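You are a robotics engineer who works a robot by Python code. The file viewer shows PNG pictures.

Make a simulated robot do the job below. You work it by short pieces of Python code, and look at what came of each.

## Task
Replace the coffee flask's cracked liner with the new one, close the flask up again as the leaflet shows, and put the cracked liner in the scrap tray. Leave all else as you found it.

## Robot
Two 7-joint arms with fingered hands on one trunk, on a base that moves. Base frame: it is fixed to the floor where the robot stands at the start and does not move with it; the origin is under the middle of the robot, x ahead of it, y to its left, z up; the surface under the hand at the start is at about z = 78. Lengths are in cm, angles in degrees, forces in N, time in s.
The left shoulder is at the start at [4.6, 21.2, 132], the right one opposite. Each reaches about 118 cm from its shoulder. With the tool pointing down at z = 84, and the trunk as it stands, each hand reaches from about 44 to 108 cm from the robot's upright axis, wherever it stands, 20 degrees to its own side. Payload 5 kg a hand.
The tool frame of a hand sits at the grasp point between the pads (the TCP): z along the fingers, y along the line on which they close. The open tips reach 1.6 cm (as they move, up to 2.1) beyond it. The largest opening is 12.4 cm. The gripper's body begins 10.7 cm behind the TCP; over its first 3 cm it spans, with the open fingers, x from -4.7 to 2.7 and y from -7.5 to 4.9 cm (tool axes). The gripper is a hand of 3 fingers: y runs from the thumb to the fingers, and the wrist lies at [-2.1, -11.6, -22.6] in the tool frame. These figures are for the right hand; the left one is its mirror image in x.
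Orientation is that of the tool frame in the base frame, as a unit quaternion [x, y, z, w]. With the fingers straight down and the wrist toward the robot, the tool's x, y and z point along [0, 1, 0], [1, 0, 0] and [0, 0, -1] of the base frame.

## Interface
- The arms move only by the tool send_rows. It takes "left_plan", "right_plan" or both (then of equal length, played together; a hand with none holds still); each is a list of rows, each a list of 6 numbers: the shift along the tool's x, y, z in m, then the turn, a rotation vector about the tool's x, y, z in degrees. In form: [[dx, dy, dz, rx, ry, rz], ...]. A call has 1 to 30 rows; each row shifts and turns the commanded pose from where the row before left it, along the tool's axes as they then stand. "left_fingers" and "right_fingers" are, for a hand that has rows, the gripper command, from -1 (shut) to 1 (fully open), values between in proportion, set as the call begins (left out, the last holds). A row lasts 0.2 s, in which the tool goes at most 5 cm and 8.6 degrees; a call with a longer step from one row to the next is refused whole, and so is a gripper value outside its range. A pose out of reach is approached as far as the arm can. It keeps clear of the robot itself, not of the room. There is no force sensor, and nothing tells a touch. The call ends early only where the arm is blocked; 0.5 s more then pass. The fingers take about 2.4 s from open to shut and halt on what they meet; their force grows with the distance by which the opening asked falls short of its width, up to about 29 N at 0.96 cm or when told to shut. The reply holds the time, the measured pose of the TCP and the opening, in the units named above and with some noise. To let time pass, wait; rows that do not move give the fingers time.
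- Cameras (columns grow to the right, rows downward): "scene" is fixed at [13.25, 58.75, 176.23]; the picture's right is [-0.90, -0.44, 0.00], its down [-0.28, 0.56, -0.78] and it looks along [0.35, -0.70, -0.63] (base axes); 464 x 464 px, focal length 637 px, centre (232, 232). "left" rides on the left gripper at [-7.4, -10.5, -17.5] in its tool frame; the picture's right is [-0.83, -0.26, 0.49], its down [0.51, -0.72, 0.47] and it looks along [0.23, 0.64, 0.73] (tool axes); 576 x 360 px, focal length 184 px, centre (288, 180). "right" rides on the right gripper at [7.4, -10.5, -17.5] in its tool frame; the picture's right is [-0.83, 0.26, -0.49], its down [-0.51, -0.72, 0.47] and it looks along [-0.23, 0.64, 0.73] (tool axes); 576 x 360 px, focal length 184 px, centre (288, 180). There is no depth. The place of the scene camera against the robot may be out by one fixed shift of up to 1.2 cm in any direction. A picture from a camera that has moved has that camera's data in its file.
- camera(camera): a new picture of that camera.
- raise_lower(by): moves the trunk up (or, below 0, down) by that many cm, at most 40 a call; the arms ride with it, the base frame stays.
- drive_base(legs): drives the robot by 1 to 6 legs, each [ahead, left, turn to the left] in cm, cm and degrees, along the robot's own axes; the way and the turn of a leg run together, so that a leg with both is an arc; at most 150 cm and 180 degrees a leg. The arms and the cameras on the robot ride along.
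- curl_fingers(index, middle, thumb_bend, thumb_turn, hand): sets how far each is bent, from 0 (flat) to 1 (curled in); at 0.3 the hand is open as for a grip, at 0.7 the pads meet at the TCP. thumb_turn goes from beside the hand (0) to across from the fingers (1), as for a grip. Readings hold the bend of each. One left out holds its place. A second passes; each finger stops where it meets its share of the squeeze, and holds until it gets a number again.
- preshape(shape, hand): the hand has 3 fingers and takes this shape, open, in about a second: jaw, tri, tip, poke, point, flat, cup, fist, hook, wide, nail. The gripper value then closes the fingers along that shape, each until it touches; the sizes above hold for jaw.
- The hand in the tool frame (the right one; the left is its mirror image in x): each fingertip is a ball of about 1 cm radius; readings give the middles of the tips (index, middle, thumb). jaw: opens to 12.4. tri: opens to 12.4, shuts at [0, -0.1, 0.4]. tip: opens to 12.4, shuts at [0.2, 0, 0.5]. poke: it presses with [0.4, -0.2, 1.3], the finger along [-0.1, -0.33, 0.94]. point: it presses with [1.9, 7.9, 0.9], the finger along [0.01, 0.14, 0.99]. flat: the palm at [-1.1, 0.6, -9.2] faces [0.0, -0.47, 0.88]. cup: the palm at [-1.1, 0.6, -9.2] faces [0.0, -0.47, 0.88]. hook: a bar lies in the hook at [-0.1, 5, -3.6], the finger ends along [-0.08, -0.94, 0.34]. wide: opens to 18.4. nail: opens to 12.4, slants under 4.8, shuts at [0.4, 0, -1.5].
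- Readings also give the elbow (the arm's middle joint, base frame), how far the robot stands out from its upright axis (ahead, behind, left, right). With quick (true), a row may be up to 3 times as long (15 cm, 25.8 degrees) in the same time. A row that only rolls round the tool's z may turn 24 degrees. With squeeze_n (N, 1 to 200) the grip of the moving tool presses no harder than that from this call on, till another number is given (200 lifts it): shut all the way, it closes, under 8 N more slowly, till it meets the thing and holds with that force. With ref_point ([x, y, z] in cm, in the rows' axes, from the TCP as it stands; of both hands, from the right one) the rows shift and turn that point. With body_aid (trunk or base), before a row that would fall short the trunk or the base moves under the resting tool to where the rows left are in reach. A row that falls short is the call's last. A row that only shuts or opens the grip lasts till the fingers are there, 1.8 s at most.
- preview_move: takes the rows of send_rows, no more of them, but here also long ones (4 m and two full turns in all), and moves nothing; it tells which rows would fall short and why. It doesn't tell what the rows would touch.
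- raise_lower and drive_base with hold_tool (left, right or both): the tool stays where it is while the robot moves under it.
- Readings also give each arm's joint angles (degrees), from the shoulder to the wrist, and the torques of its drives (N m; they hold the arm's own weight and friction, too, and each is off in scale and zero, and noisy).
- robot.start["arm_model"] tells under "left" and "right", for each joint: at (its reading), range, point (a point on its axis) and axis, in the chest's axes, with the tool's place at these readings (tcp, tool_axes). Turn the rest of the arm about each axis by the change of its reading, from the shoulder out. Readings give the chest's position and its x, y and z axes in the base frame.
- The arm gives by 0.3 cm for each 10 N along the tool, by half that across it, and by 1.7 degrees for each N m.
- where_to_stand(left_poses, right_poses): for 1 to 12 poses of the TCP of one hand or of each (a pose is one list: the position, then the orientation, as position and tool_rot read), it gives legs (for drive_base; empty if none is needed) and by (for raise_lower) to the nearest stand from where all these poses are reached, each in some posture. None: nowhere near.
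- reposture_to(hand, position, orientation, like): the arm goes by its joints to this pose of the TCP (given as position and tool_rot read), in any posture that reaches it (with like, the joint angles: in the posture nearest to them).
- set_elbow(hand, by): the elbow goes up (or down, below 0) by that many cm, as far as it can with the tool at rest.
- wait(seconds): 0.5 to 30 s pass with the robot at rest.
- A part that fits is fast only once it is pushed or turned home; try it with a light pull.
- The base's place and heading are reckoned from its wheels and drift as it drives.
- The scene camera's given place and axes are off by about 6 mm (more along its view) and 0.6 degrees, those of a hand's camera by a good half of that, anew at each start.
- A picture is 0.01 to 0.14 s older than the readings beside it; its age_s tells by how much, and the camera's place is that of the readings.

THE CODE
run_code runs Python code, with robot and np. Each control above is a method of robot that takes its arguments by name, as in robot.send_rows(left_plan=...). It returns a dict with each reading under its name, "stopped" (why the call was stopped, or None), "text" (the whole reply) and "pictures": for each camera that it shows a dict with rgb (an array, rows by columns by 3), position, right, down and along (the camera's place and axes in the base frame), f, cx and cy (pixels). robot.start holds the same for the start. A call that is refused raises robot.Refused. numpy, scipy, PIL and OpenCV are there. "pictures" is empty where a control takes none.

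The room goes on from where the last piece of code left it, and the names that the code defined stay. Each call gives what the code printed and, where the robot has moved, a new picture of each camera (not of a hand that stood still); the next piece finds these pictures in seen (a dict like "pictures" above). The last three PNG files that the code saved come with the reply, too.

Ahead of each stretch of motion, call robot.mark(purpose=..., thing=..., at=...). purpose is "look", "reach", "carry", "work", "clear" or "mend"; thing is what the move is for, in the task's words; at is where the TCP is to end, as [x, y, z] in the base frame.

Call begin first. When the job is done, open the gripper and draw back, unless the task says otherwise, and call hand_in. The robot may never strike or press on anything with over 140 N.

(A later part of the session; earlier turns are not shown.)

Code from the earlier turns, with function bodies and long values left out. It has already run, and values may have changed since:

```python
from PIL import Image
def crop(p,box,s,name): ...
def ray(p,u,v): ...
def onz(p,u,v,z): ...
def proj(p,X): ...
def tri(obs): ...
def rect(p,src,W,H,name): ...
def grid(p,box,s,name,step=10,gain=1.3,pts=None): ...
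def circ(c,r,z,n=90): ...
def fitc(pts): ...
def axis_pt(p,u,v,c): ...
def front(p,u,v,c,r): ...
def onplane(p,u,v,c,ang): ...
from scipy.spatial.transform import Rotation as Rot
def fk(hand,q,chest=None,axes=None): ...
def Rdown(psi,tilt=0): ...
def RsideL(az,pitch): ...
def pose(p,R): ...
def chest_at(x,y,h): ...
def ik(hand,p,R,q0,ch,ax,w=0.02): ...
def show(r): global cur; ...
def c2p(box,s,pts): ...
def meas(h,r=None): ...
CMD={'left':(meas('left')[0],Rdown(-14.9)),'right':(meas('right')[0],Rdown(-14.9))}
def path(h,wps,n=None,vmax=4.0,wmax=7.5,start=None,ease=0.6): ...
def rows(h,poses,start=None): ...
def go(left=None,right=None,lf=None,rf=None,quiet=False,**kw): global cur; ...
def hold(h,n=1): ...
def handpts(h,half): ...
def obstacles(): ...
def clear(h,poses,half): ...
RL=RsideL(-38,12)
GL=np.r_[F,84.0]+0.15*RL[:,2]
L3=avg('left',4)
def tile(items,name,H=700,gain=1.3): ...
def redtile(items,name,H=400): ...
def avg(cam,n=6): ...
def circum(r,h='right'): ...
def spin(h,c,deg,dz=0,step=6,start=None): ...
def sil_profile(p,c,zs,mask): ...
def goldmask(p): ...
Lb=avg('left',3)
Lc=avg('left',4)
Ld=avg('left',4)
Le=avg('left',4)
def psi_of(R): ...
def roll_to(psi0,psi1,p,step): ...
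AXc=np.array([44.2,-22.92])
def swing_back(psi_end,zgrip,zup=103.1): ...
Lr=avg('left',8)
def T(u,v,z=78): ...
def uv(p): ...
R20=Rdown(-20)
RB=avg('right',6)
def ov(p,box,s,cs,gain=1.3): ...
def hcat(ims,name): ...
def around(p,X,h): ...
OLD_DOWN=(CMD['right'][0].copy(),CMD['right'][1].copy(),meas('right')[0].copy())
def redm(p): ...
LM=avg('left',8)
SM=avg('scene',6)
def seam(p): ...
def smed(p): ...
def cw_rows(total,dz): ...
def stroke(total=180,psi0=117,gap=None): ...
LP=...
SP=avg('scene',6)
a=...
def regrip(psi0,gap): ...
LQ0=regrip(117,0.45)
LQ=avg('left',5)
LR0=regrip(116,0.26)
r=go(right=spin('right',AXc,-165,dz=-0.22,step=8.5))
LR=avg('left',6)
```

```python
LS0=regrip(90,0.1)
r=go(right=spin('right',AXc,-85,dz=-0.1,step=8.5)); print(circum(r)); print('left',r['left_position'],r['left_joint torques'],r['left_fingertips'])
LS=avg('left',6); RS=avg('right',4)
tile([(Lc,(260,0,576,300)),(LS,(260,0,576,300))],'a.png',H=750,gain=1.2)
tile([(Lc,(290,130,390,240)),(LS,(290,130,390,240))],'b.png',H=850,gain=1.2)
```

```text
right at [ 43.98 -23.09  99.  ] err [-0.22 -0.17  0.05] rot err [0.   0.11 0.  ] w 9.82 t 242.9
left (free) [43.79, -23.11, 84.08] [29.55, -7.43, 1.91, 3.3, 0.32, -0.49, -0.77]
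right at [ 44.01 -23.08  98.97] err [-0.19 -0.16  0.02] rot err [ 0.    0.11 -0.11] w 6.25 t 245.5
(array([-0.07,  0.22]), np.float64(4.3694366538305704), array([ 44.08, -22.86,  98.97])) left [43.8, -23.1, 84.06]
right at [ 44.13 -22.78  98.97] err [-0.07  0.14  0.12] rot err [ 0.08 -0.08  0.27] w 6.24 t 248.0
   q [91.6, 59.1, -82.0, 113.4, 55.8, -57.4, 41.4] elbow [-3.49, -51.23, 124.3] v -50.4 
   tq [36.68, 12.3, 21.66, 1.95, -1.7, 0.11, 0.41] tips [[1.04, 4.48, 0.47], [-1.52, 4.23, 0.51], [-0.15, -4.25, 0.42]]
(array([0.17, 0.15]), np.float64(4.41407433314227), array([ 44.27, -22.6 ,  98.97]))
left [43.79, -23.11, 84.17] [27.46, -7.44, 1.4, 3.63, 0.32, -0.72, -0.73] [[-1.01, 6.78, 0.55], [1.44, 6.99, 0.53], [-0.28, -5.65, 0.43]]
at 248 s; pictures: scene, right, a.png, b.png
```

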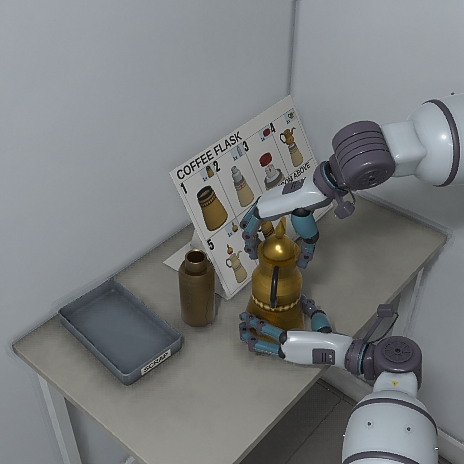

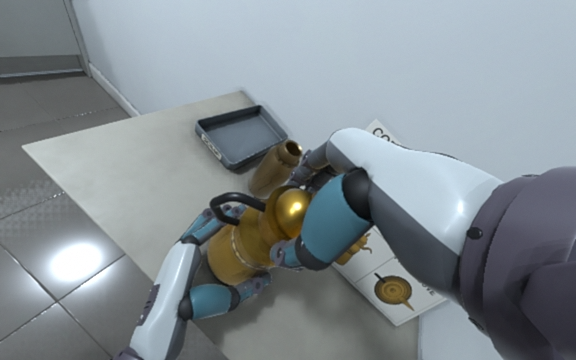

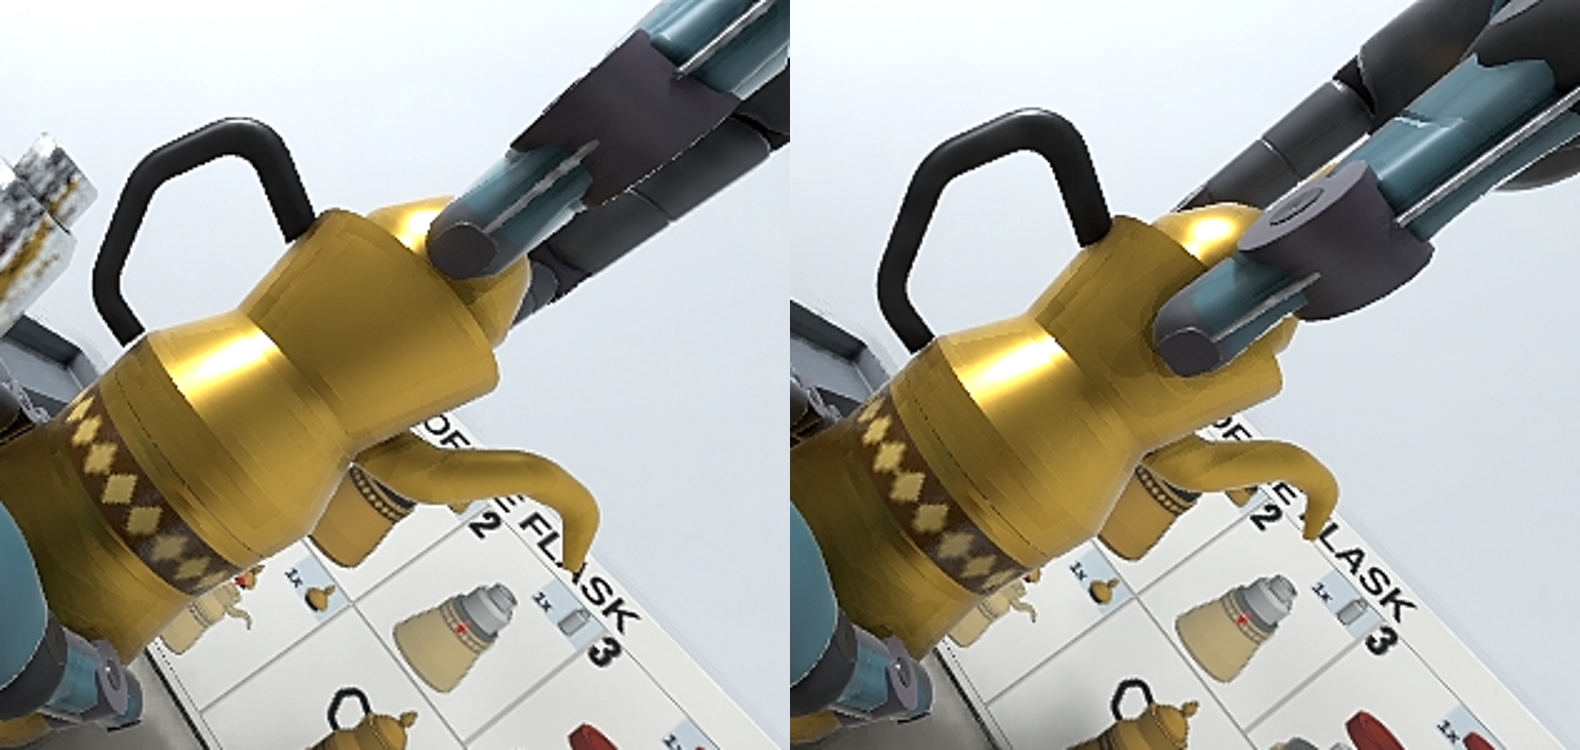

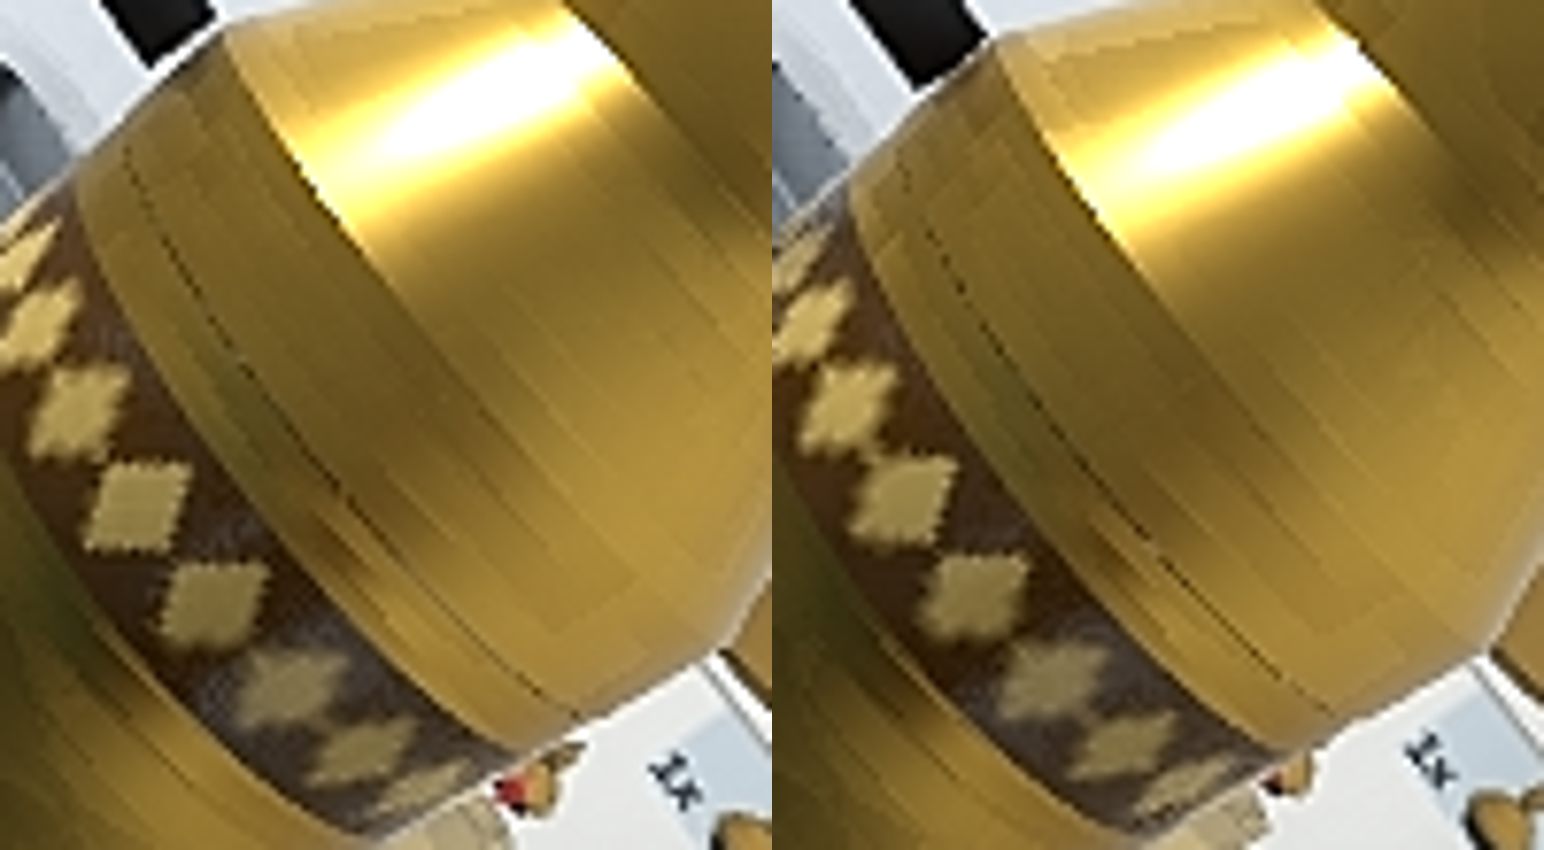

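```python
r=go(right=spin('right',AXc,-24,dz=-0.02,step=6)); print(circum(r)); print('left',r['left_position'],r['left_joint torques'],r['left_fingertips'],Rot.from_matrix(meas('left')[1]@CMD['left'][1].T).as_rotvec(degrees=True))
LT=avg('left',6); RT=avg('right',4)
tile([(Lb,(260,0,576,300)),(LT,(260,0,576,300))],'a.png',H=750,gain=1.2)
tile([(LS,(290,130,390,240)),(LT,(290,130,390,240))],'b.png',H=850,gain=1.2)
tile([(RS,(190,170,330,300)),(RT,(190,170,330,300))],'c.png',H=650,gain=1.3)
```

```text
right at [ 44.43 -22.87  98.91] err [0.23 0.05 0.08] rot err [ 0.24 -0.53  0.61] w 6.17 t 249.2
   q [89.7, 55.7, -80.9, 115.8, 43.5, -72.6, 68.8] elbow [-1.33, -49.8, 123.28] v -48.5 
   tq [35.98, 10.38, 20.19, 4.48, -0.98, -1.0, 0.61] tips [[1.11, 4.43, 0.5], [-1.48, 4.4, 0.46], [-0.14, -4.03, 0.24]]
(array([-0.14,  0.29]), np.float64(4.321939788580524), array([ 44.66, -23.09,  98.91]))
left [43.72, -23.18, 84.26] [28.82, -5.86, 2.47, 1.98, 0.78, -1.35, -0.78] [[-0.94, 6.6, 0.48], [1.25, 6.99, 0.58], [-0.22, -5.58, 0.36]] [-0.25 -0.37 -1.04]
at 249 s; pictures: scene, right, a.png, b.png, c.png
```

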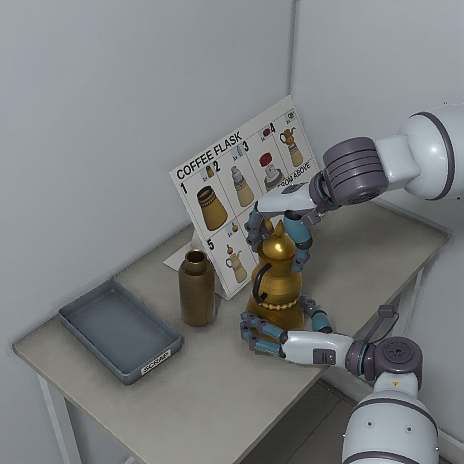

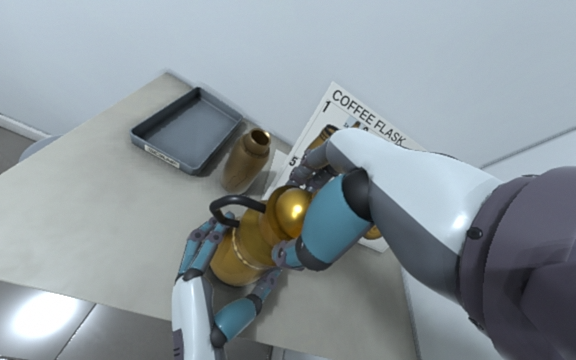

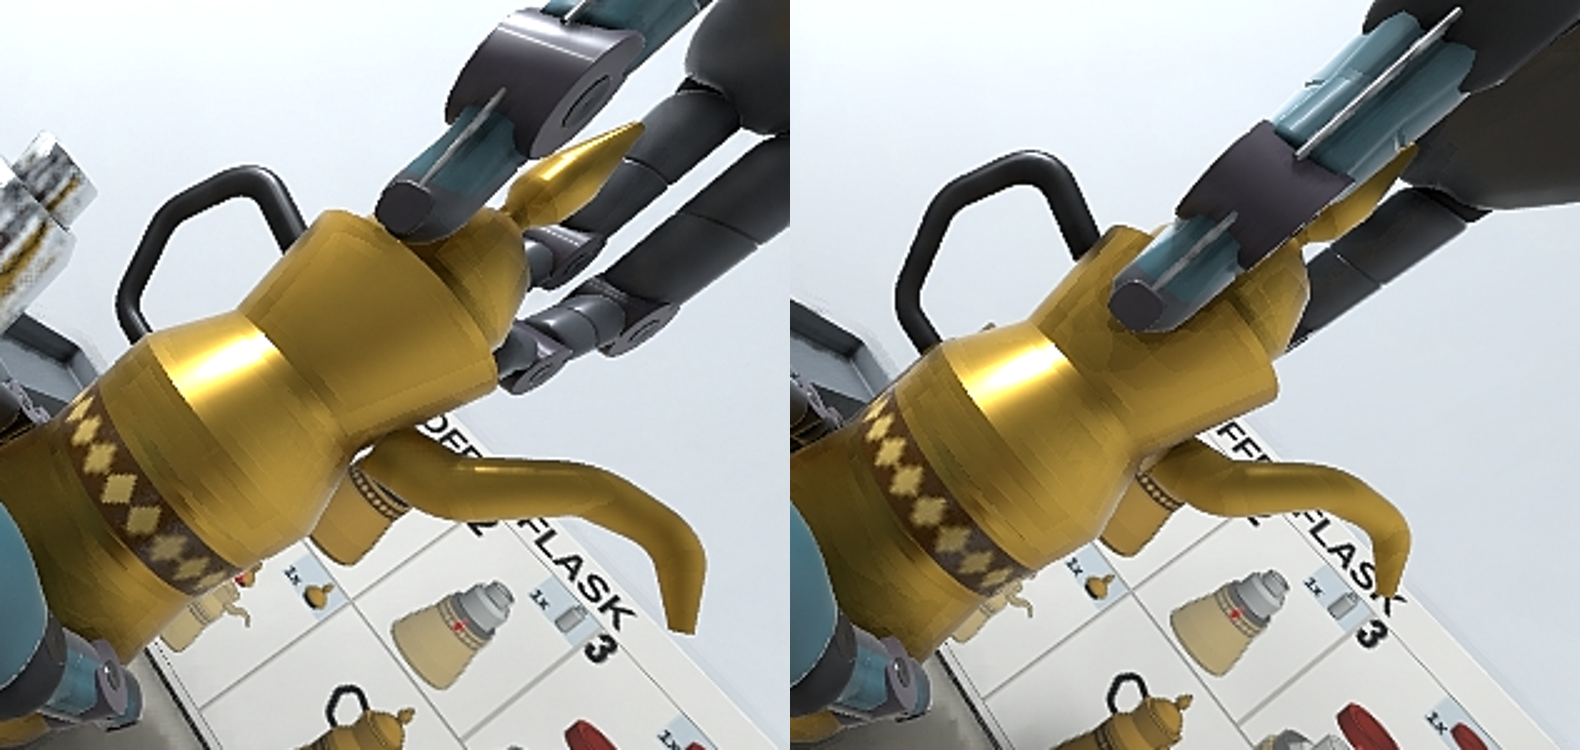

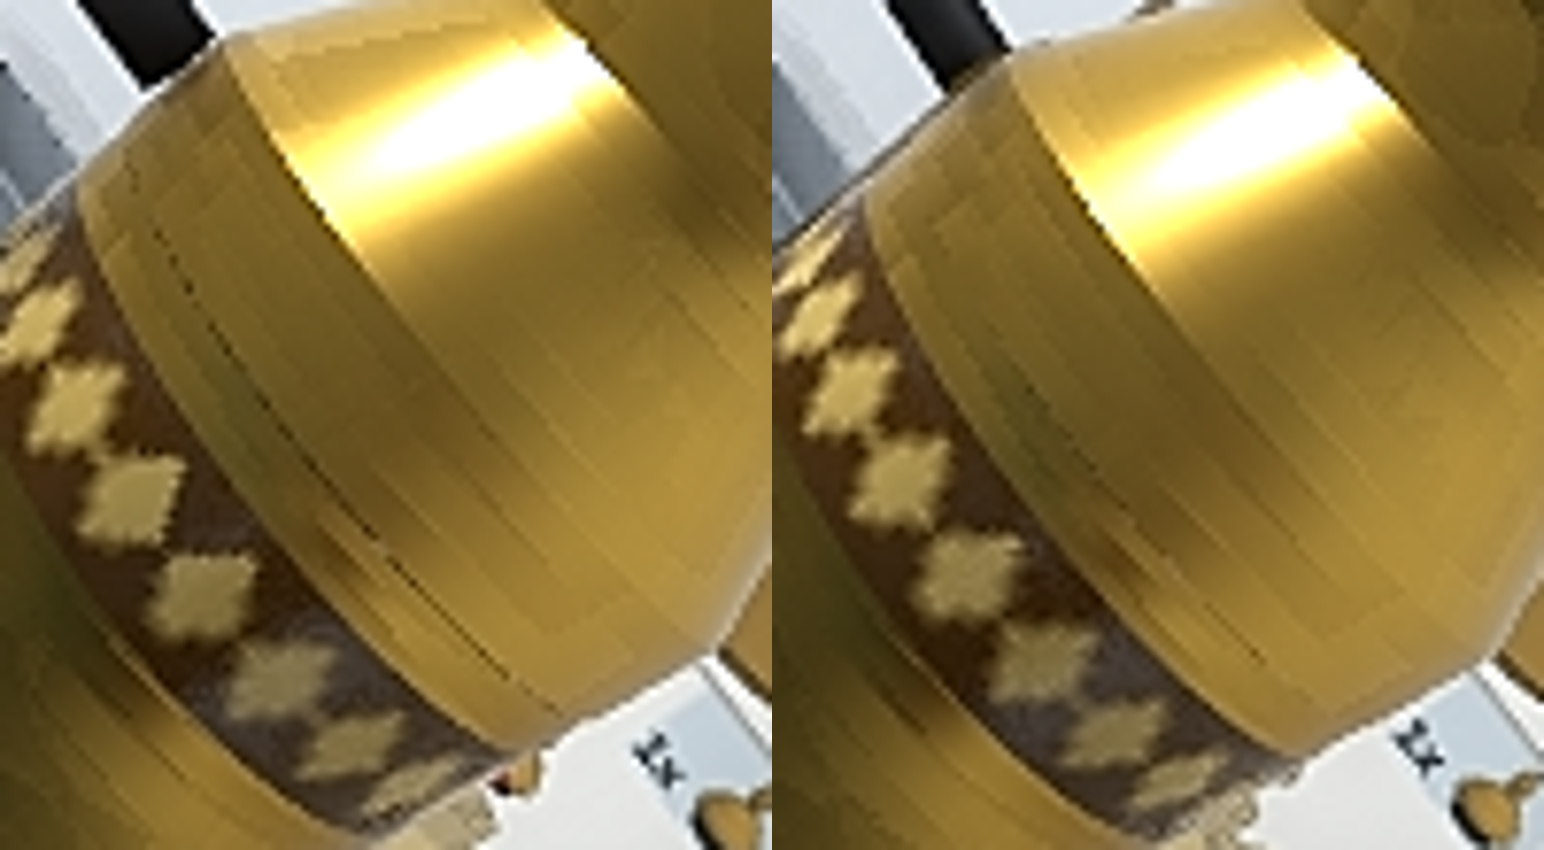

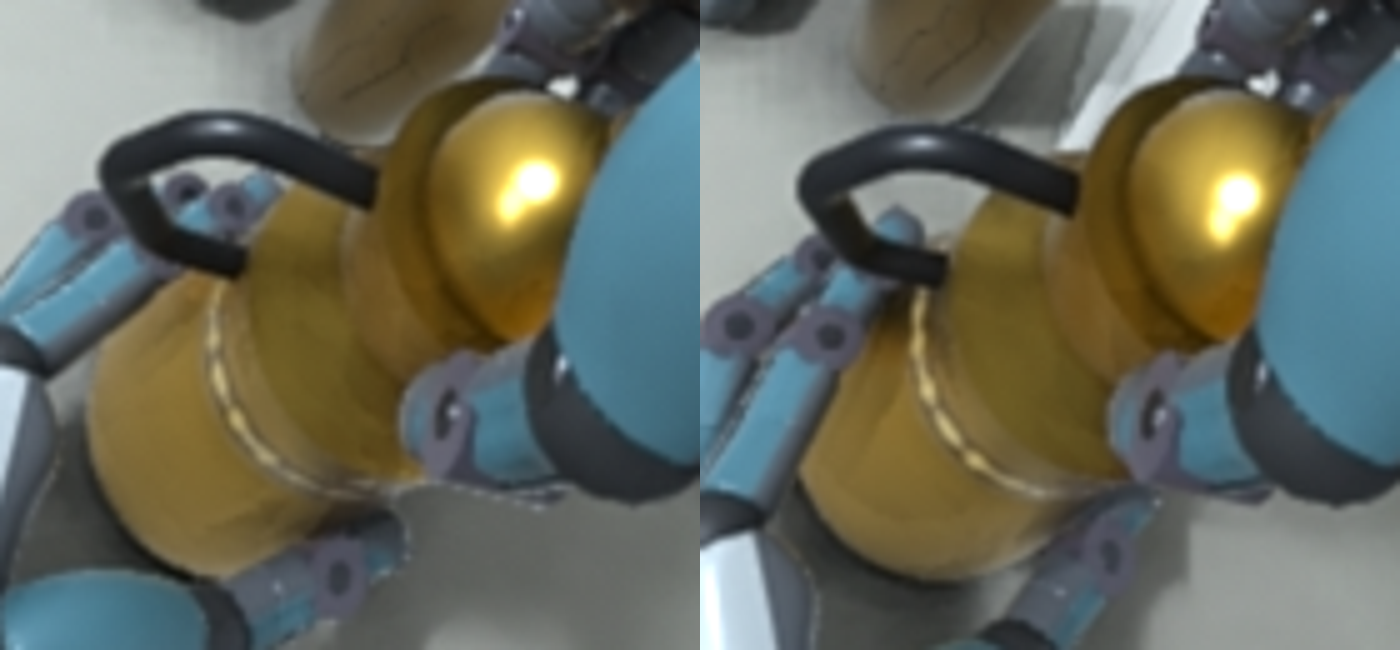

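```python
r=go(right=spin('right',AXc,-10,dz=-0.15,step=3.4)); print(circum(r)); print('left',r['left_position'],r['left_joint torques'],r['left_fingertips'],Rot.from_matrix(meas('left')[1]@CMD['left'][1].T).as_rotvec(degrees=True))
LU=avg('left',8); RU=avg('right',4); SU=avg('scene',4)
tile([(LT,(260,0,576,300)),(LU,(260,0,576,300))],'a.png',H=750,gain=1.2)
tile([(Lb,(280,130,390,250)),(LT,(280,130,390,250)),(LU,(280,130,390,250))],'b.png',H=650,gain=1.2)
tile([(RT,(190,170,330,300)),(RU,(190,170,330,300))],'c.png',H=650,gain=1.3)
```

```text
right at [ 44.44 -23.05  98.83] err [ 0.24 -0.13  0.15] rot err [-0.16 -0.63  1.83] w 6.17 t 250.3
   q [89.1, 53.8, -80.2, 116.0, 40.8, -79.5, 77.3] elbow [-0.19, -49.14, 122.28] v -47.6 
   tq [34.26, 8.8, 19.07, 6.02, -0.04, -1.32, 0.93] tips [[1.11, 4.43, 0.5], [-1.65, 4.49, 0.53], [-0.4, -4.04, 0.25]]
(array([-0.36,  0.32]), np.float64(4.36264187554834), array([ 44.56, -23.52,  98.83]))
left [43.53, -23.15, 84.04] [29.94, -4.91, 5.02, 1.85, 0.8, -1.59, -0.57] [[-1.04, 6.46, 0.65], [1.34, 6.92, 0.58], [-0.22, -5.68, 0.44]] [-0.16 -0.37 -1.92]
at 250 s; pictures: scene, right, a.png, b.png, c.png
```

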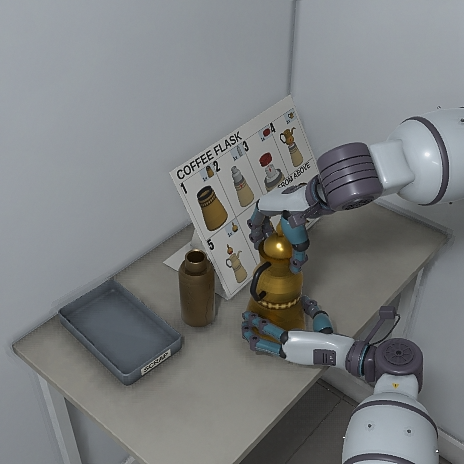

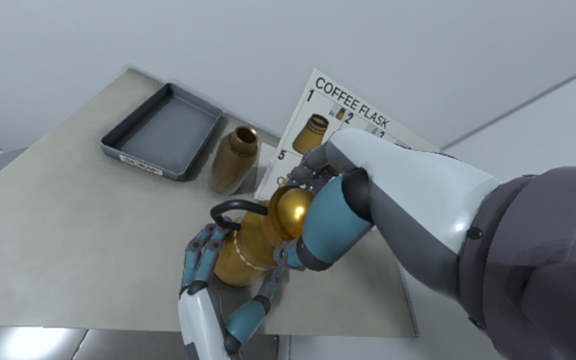

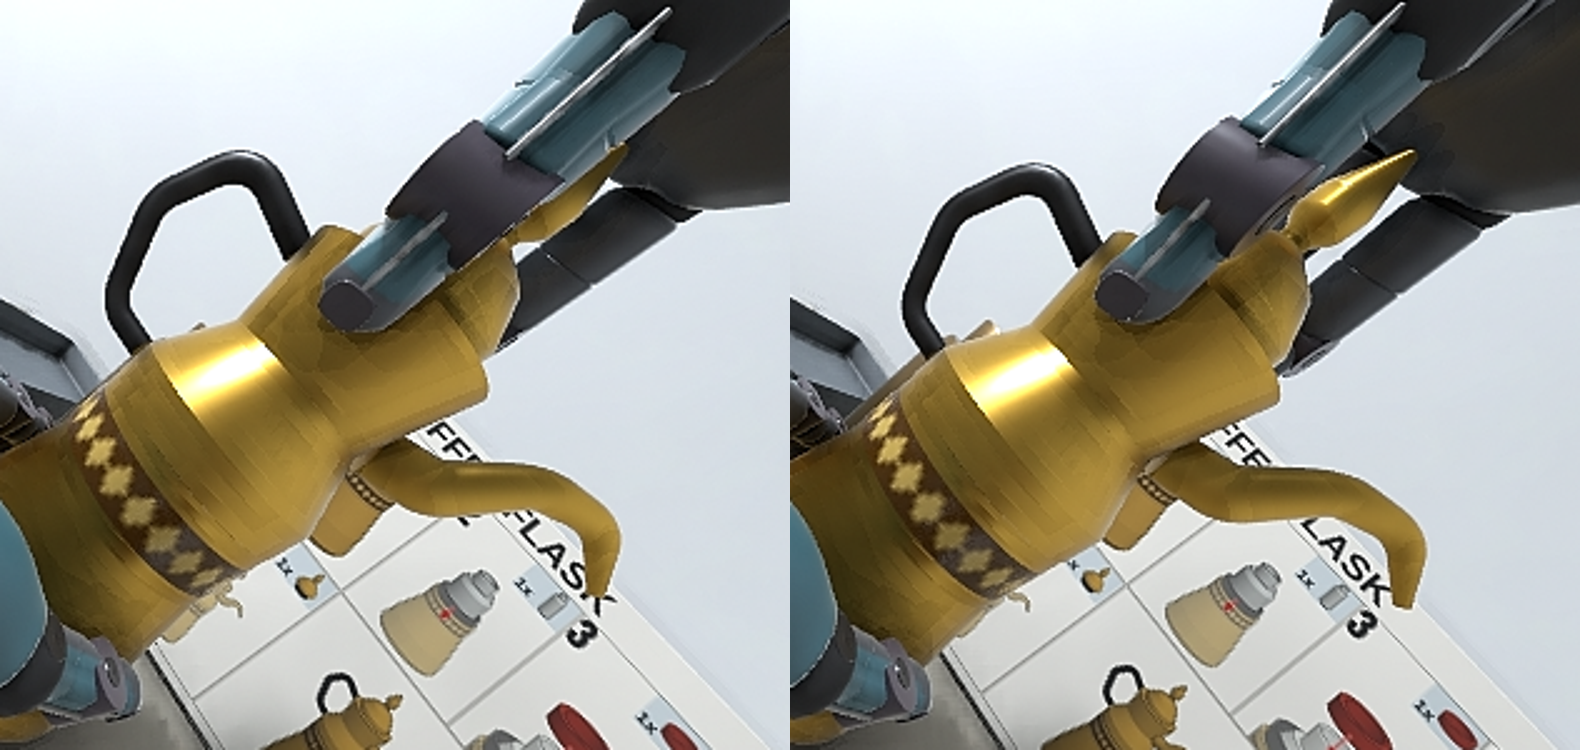

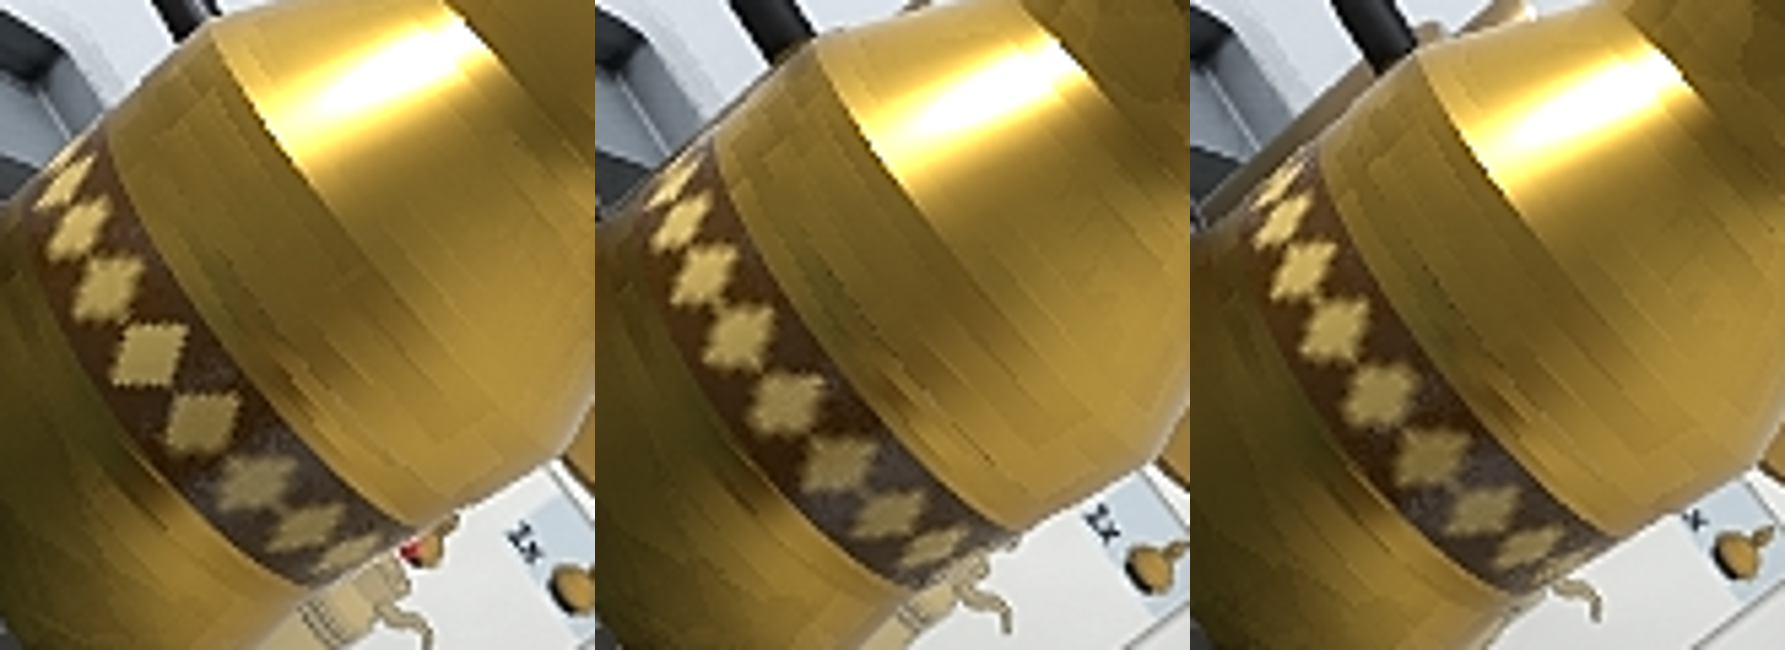

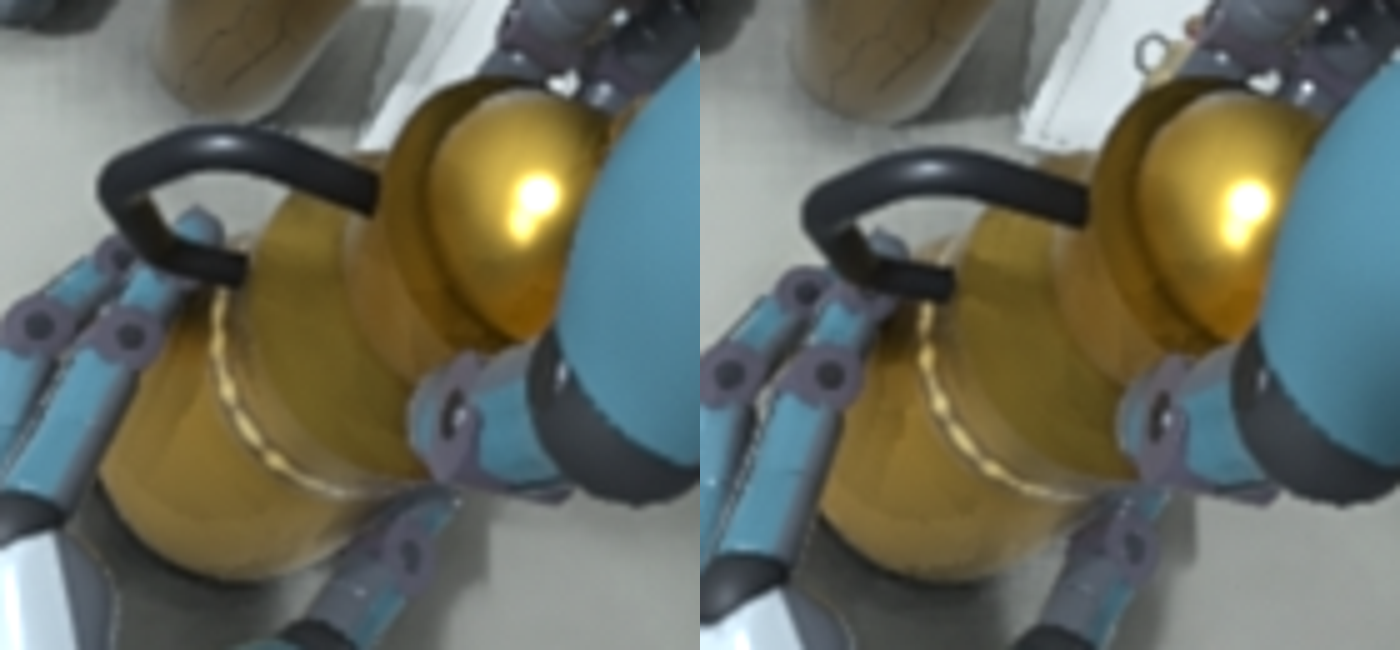

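```python
def az_of(p,u,v,c,r_,far):
    d=ray(p,u,v); o=p['position']; a=d[:2]@d[:2]; w=o[:2]-c; b=2*w@d[:2]; cc=w@w-r_*r_
    disc=b*b-4*a*cc
    t=(-b+(1 if far else -1)*np.sqrt(max(disc,0)))/(2*a); X=o+t*d
    return round(np.degrees(np.arctan2(X[1]-c[1],X[0]-c[0]))%360,1),round(X[2],2)
c=np.array([44.1,-23.05])
print('0',az_of(Lb,260+682/2.5,632/2.5,c,11.25,True),onz(Lb,260+682/2.5,632/2.5,98.55)[:2]-c)
print('25',az_of(Lc,260+572/2.5,570/2.5,c,11.25,True))
print('165',az_of(Le,260+(1003-790)/2.5,195/2.5,c,11.25,True))
print('free',az_of(Lr,260+(1438-790)/2.5,567/2.5,c,11.25,True))
print('now',az_of(LU,260+(1404-790)/2.5,608/2.5,c+[0.3,-0.3],11.25,True))
tile([(L3,(370,35,530,170)),(LU,(370,35,530,170))],'a.png',H=700,gain=1.2)
```

```text
0 (np.float64(252.8), np.float64(98.83)) [-4.41 -9.91]
25 (np.float64(278.2), np.float64(98.94))
165 (np.float64(53.8), np.float64(98.81))
free (np.float64(272.2), np.float64(100.31))
now (np.float64(257.0), np.float64(98.57))
at 250 s; pictures: a.png
```

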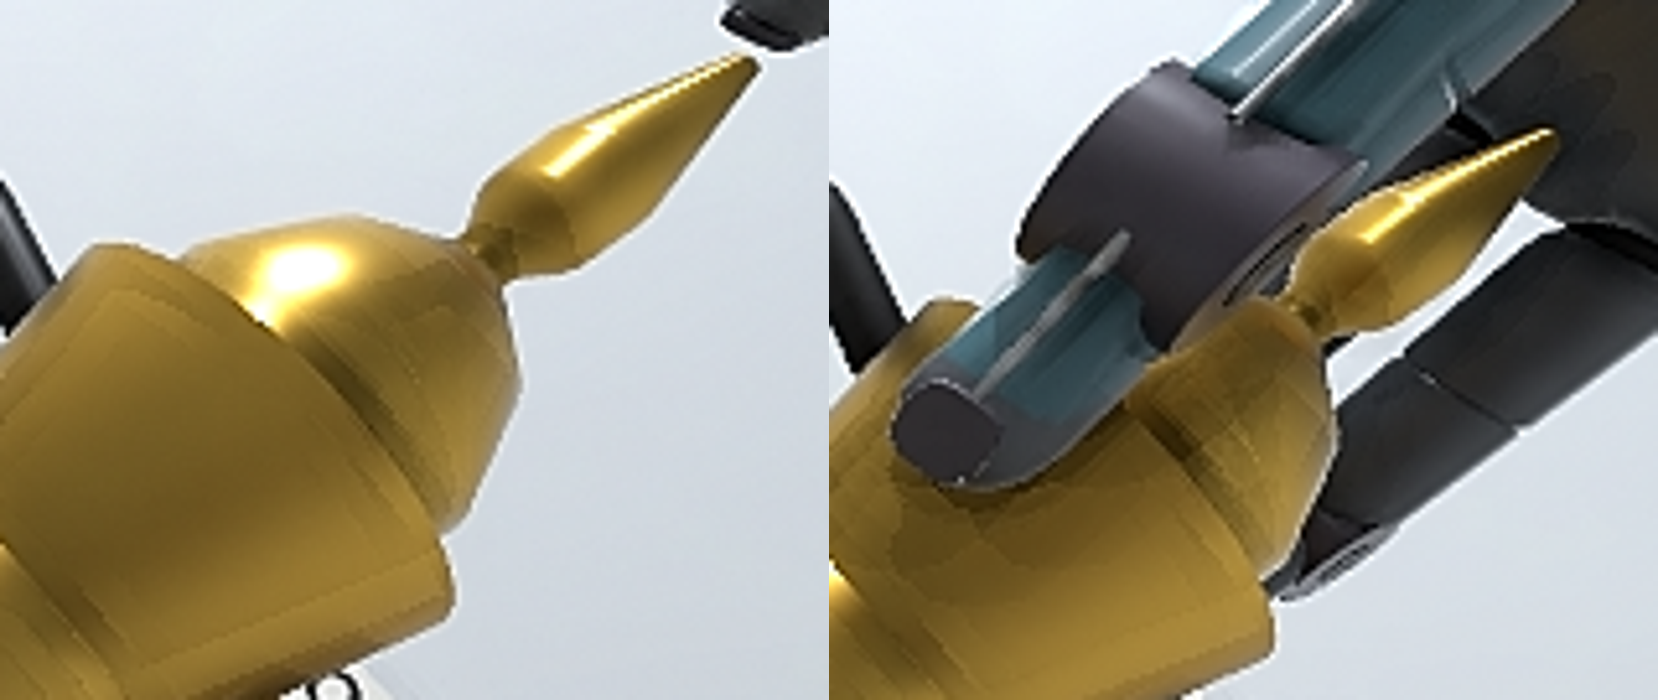

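```python
backL=GL-12*RL[:,2]+[0,0,1.0]
robot.mark(purpose='clear',thing='coffee flask',at=[float(v) for v in backL])
r=go(left=hold('left'),right=hold('right'),lf=0.55,rf=0.5)
print(r['left_width'],r['right_width'])
if r['left_width']<13.5 or r['right_width']<8.8: r=go(left=hold('left',2),right=hold('right',2),quiet=True)
LV=avg('left',4);SV=avg('scene',4)
tile([(LV,(190,20,560,320))],'a.png',H=900,gain=1.2)
```

```text
left at [ 43.98 -22.89  83.76] err [-0.04 -0.05  0.04] rot err [-0.13 -0.11  0.08] w 14.77 t 252.1
   q [41.0, -1.8, -65.1, 80.0, -60.5, -78.8, 169.5] elbow [9.45, 24.91, 88.68] v 26.5 
   tq [35.47, -13.2, 2.09, 7.62, -1.63, 0.07, -0.48] tips [[-0.86, 8.1, -0.23], [1.54, 8.46, -0.29], [-0.01, -8.19, -0.29]]
right at [ 44.12 -22.86  98.75] err [-0.08  0.06  0.07] rot err [-0.04 -0.16 -0.07] w 9.26 t 252.1
   q [89.1, 53.3, -80.2, 116.1, 40.8, -81.4, 78.9] elbow [0.36, -48.96, 122.09] v -47.3 
   tq [34.75, 7.27, 21.08, 5.68, -1.34, 0.3, 0.23] tips [[0.84, 5.57, 0.52], [-1.64, 5.73, 0.49], [0.06, -5.8, 0.31]]
14.77 9.26
at 252 s; pictures: scene, right, left, a.png
```

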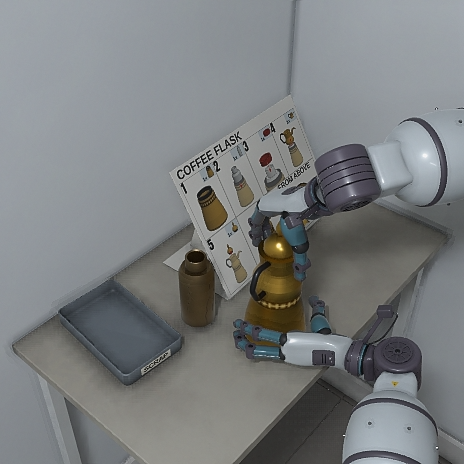

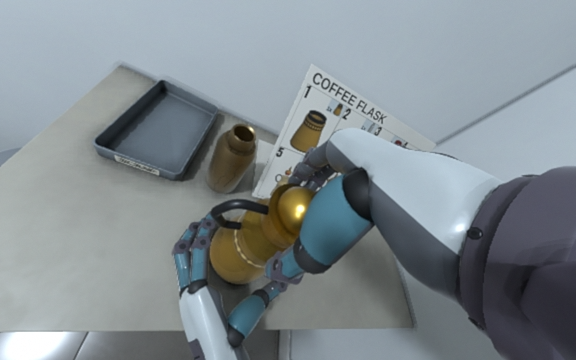

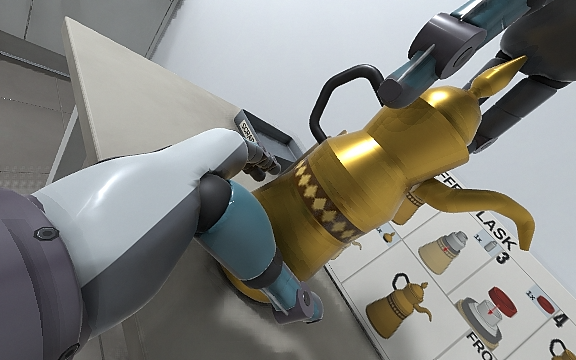

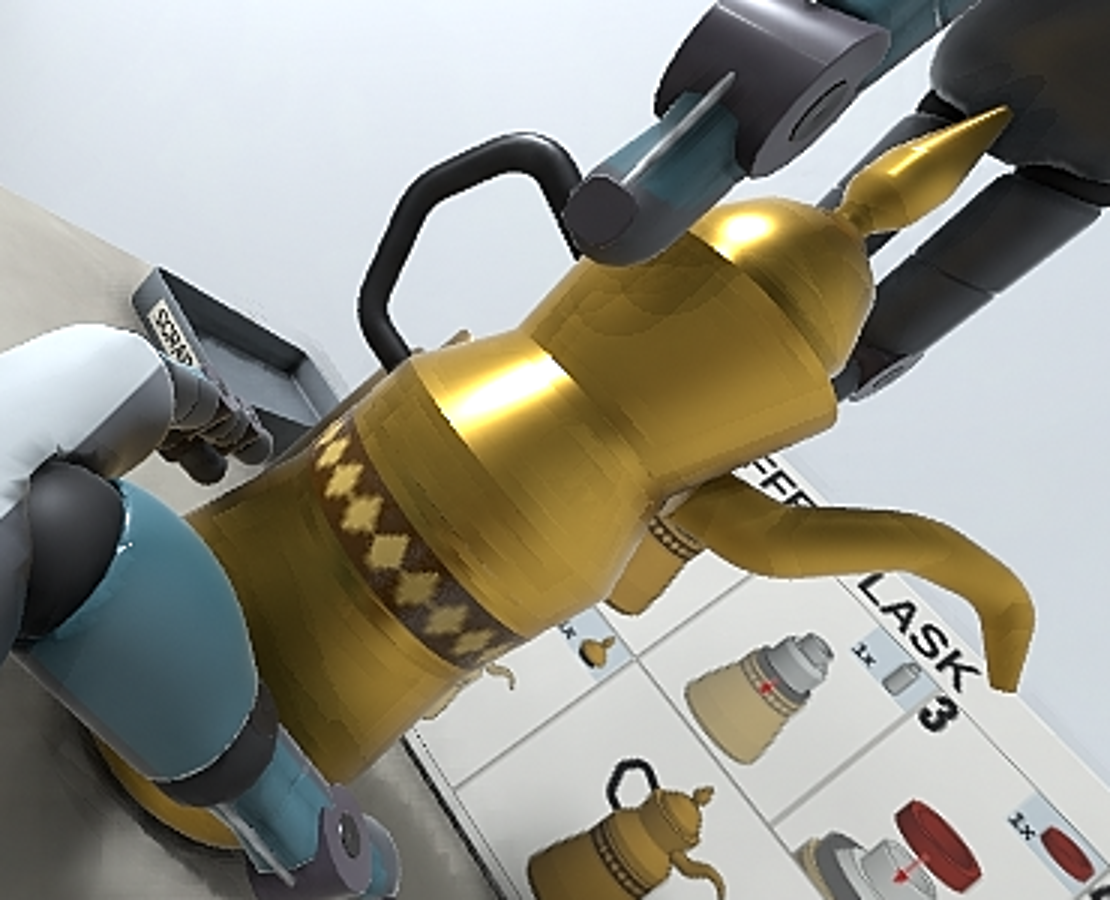

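```python
OG=OLD_DOWN[0]+[-0.1,0,0.05]
p,R=CMD['right']
pr=path('right',[(p+[0,0,6],R),(p+[0.8,0.1,10.8],R),([52,-21.2,109.8],R20),(OG+[-0.6,-0.1,11],R20),(OG+[0,0,4.5],R20),(OG,R20)],vmax=3.3)
pl=path('left',[(backL,RL)],vmax=2.0)
print(np.array([q for q,_ in pr]),len(pl))
F=np.array([44.2,-23.3]); NL=np.array([0.,100.])
print(clear('right',pr[4:],4.7))
robot.mark(purpose='reach',thing='cracked liner',at=[float(v) for v in OG])
r=go(left=pl,right=pr)
RW=avg('right',6);LW=avg('left',4)
bx=(255,180,325,250)
hcat([ov(RB,bx,9,[]),ov(RW,bx,9,[])],'a.png')
```

```text
[[ 44.2  -22.92 100.27]
 [ 44.2  -22.92 102.57]
 [ 44.23 -22.92 105.6 ]
 [ 44.74 -22.85 109.05]
 [ 46.26 -22.55 109.64]
 [ 49.68 -21.74 109.77]
 [ 52.84 -21.02 109.72]
 [ 55.98 -20.35 108.52]
 [ 58.56 -19.81 106.45]
 [ 59.48 -19.64 104.16]
 [ 59.81 -19.58 101.07]
 [ 59.9  -19.57  97.98]
 [ 59.9  -19.57  95.68]
 [ 59.9  -19.57  94.1 ]] 7
{'flask': np.float64(3.4), 'handle': np.float64(6.2), 'spout': np.float64(12.0), 'liner': np.float64(117.0), 'table': np.float64(14.5)}
left at [ 34.59 -15.57  87.55] err [-0.18  0.04  0.09] rot err [-0.13 -0.11  0.08] w 14.32 t 255.5
   q [33.6, 6.4, -68.6, 100.6, -63.4, -86.9, 162.3] elbow [5.36, 32.97, 86.26] v 33.3 
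   tq [26.49, -8.88, 1.31, 6.47, -1.59, 0.16, -0.39] tips [[-0.94, 8.13, -0.12], [1.57, 8.12, -0.13], [-0.01, -8.19, -0.29]]
right at [ 59.9  -19.7   94.18] err [ 0.   -0.13  0.08] rot err [ 0.03  0.16 -0.2 ] w 9.22 t 255.5
   q [90.2, 37.2, -81.3, 89.9, 42.6, -68.9, 64.3] elbow [11.05, -41.57, 119.67] v -37.4 
   tq [44.31, 5.35, 20.65, 5.67, -1.14, 0.65, 0.34] tips [[0.84, 5.57, 0.52], [-1.64, 5.73, 0.49], [0.06, -5.8, 0.31]]
at 255 s; pictures: scene, right, left, a.png
```

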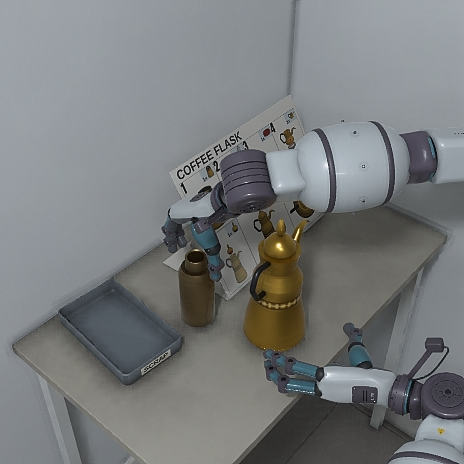

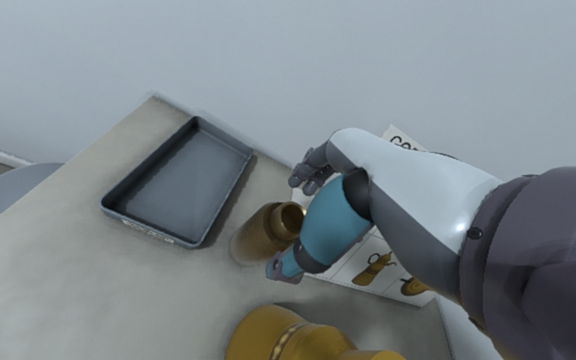

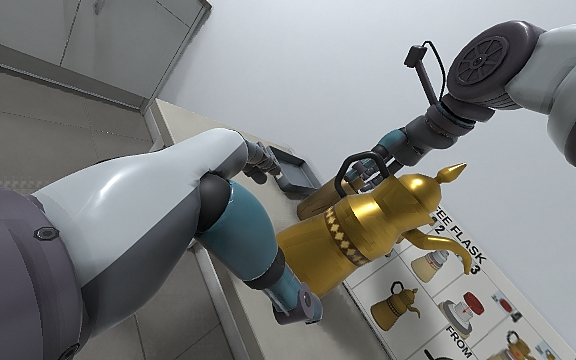

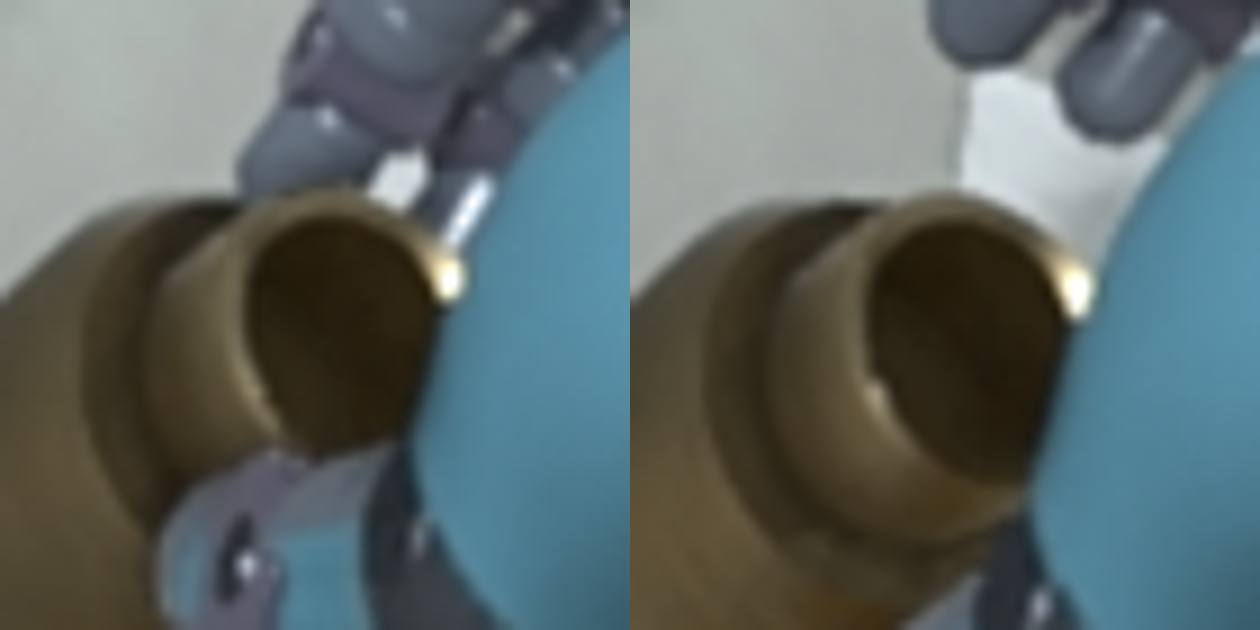

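```python
print(CMD)
print(T(71,9.7,78))
from PIL import Image
p=robot.camera(camera='scene')['pictures']['scene']
Image.fromarray(p['rgb']).resize((928,928),Image.LANCZOS).save('s.png')
p2=robot.camera(camera='right')['pictures']['right']
Image.fromarray(p2['rgb']).resize((1152,720),Image.LANCZOS).save('r.png')
```

```text
{'left': (array([ 34.77, -15.61,  87.46]), array([[-0.16,  0.62,  0.77],
       [ 0.13,  0.79, -0.6 ],
       [-0.98,  0.  , -0.21]])), 'right': (array([ 59.9 , -19.57,  94.1 ]), array([[ 0.34,  0.94,  0.  ],
       [ 0.94, -0.34,  0.  ],
       [ 0.  ,  0.  , -1.  ]]))}
[71.14 -8.63 78.  ]
at 255 s; pictures: s.png, r.png
```

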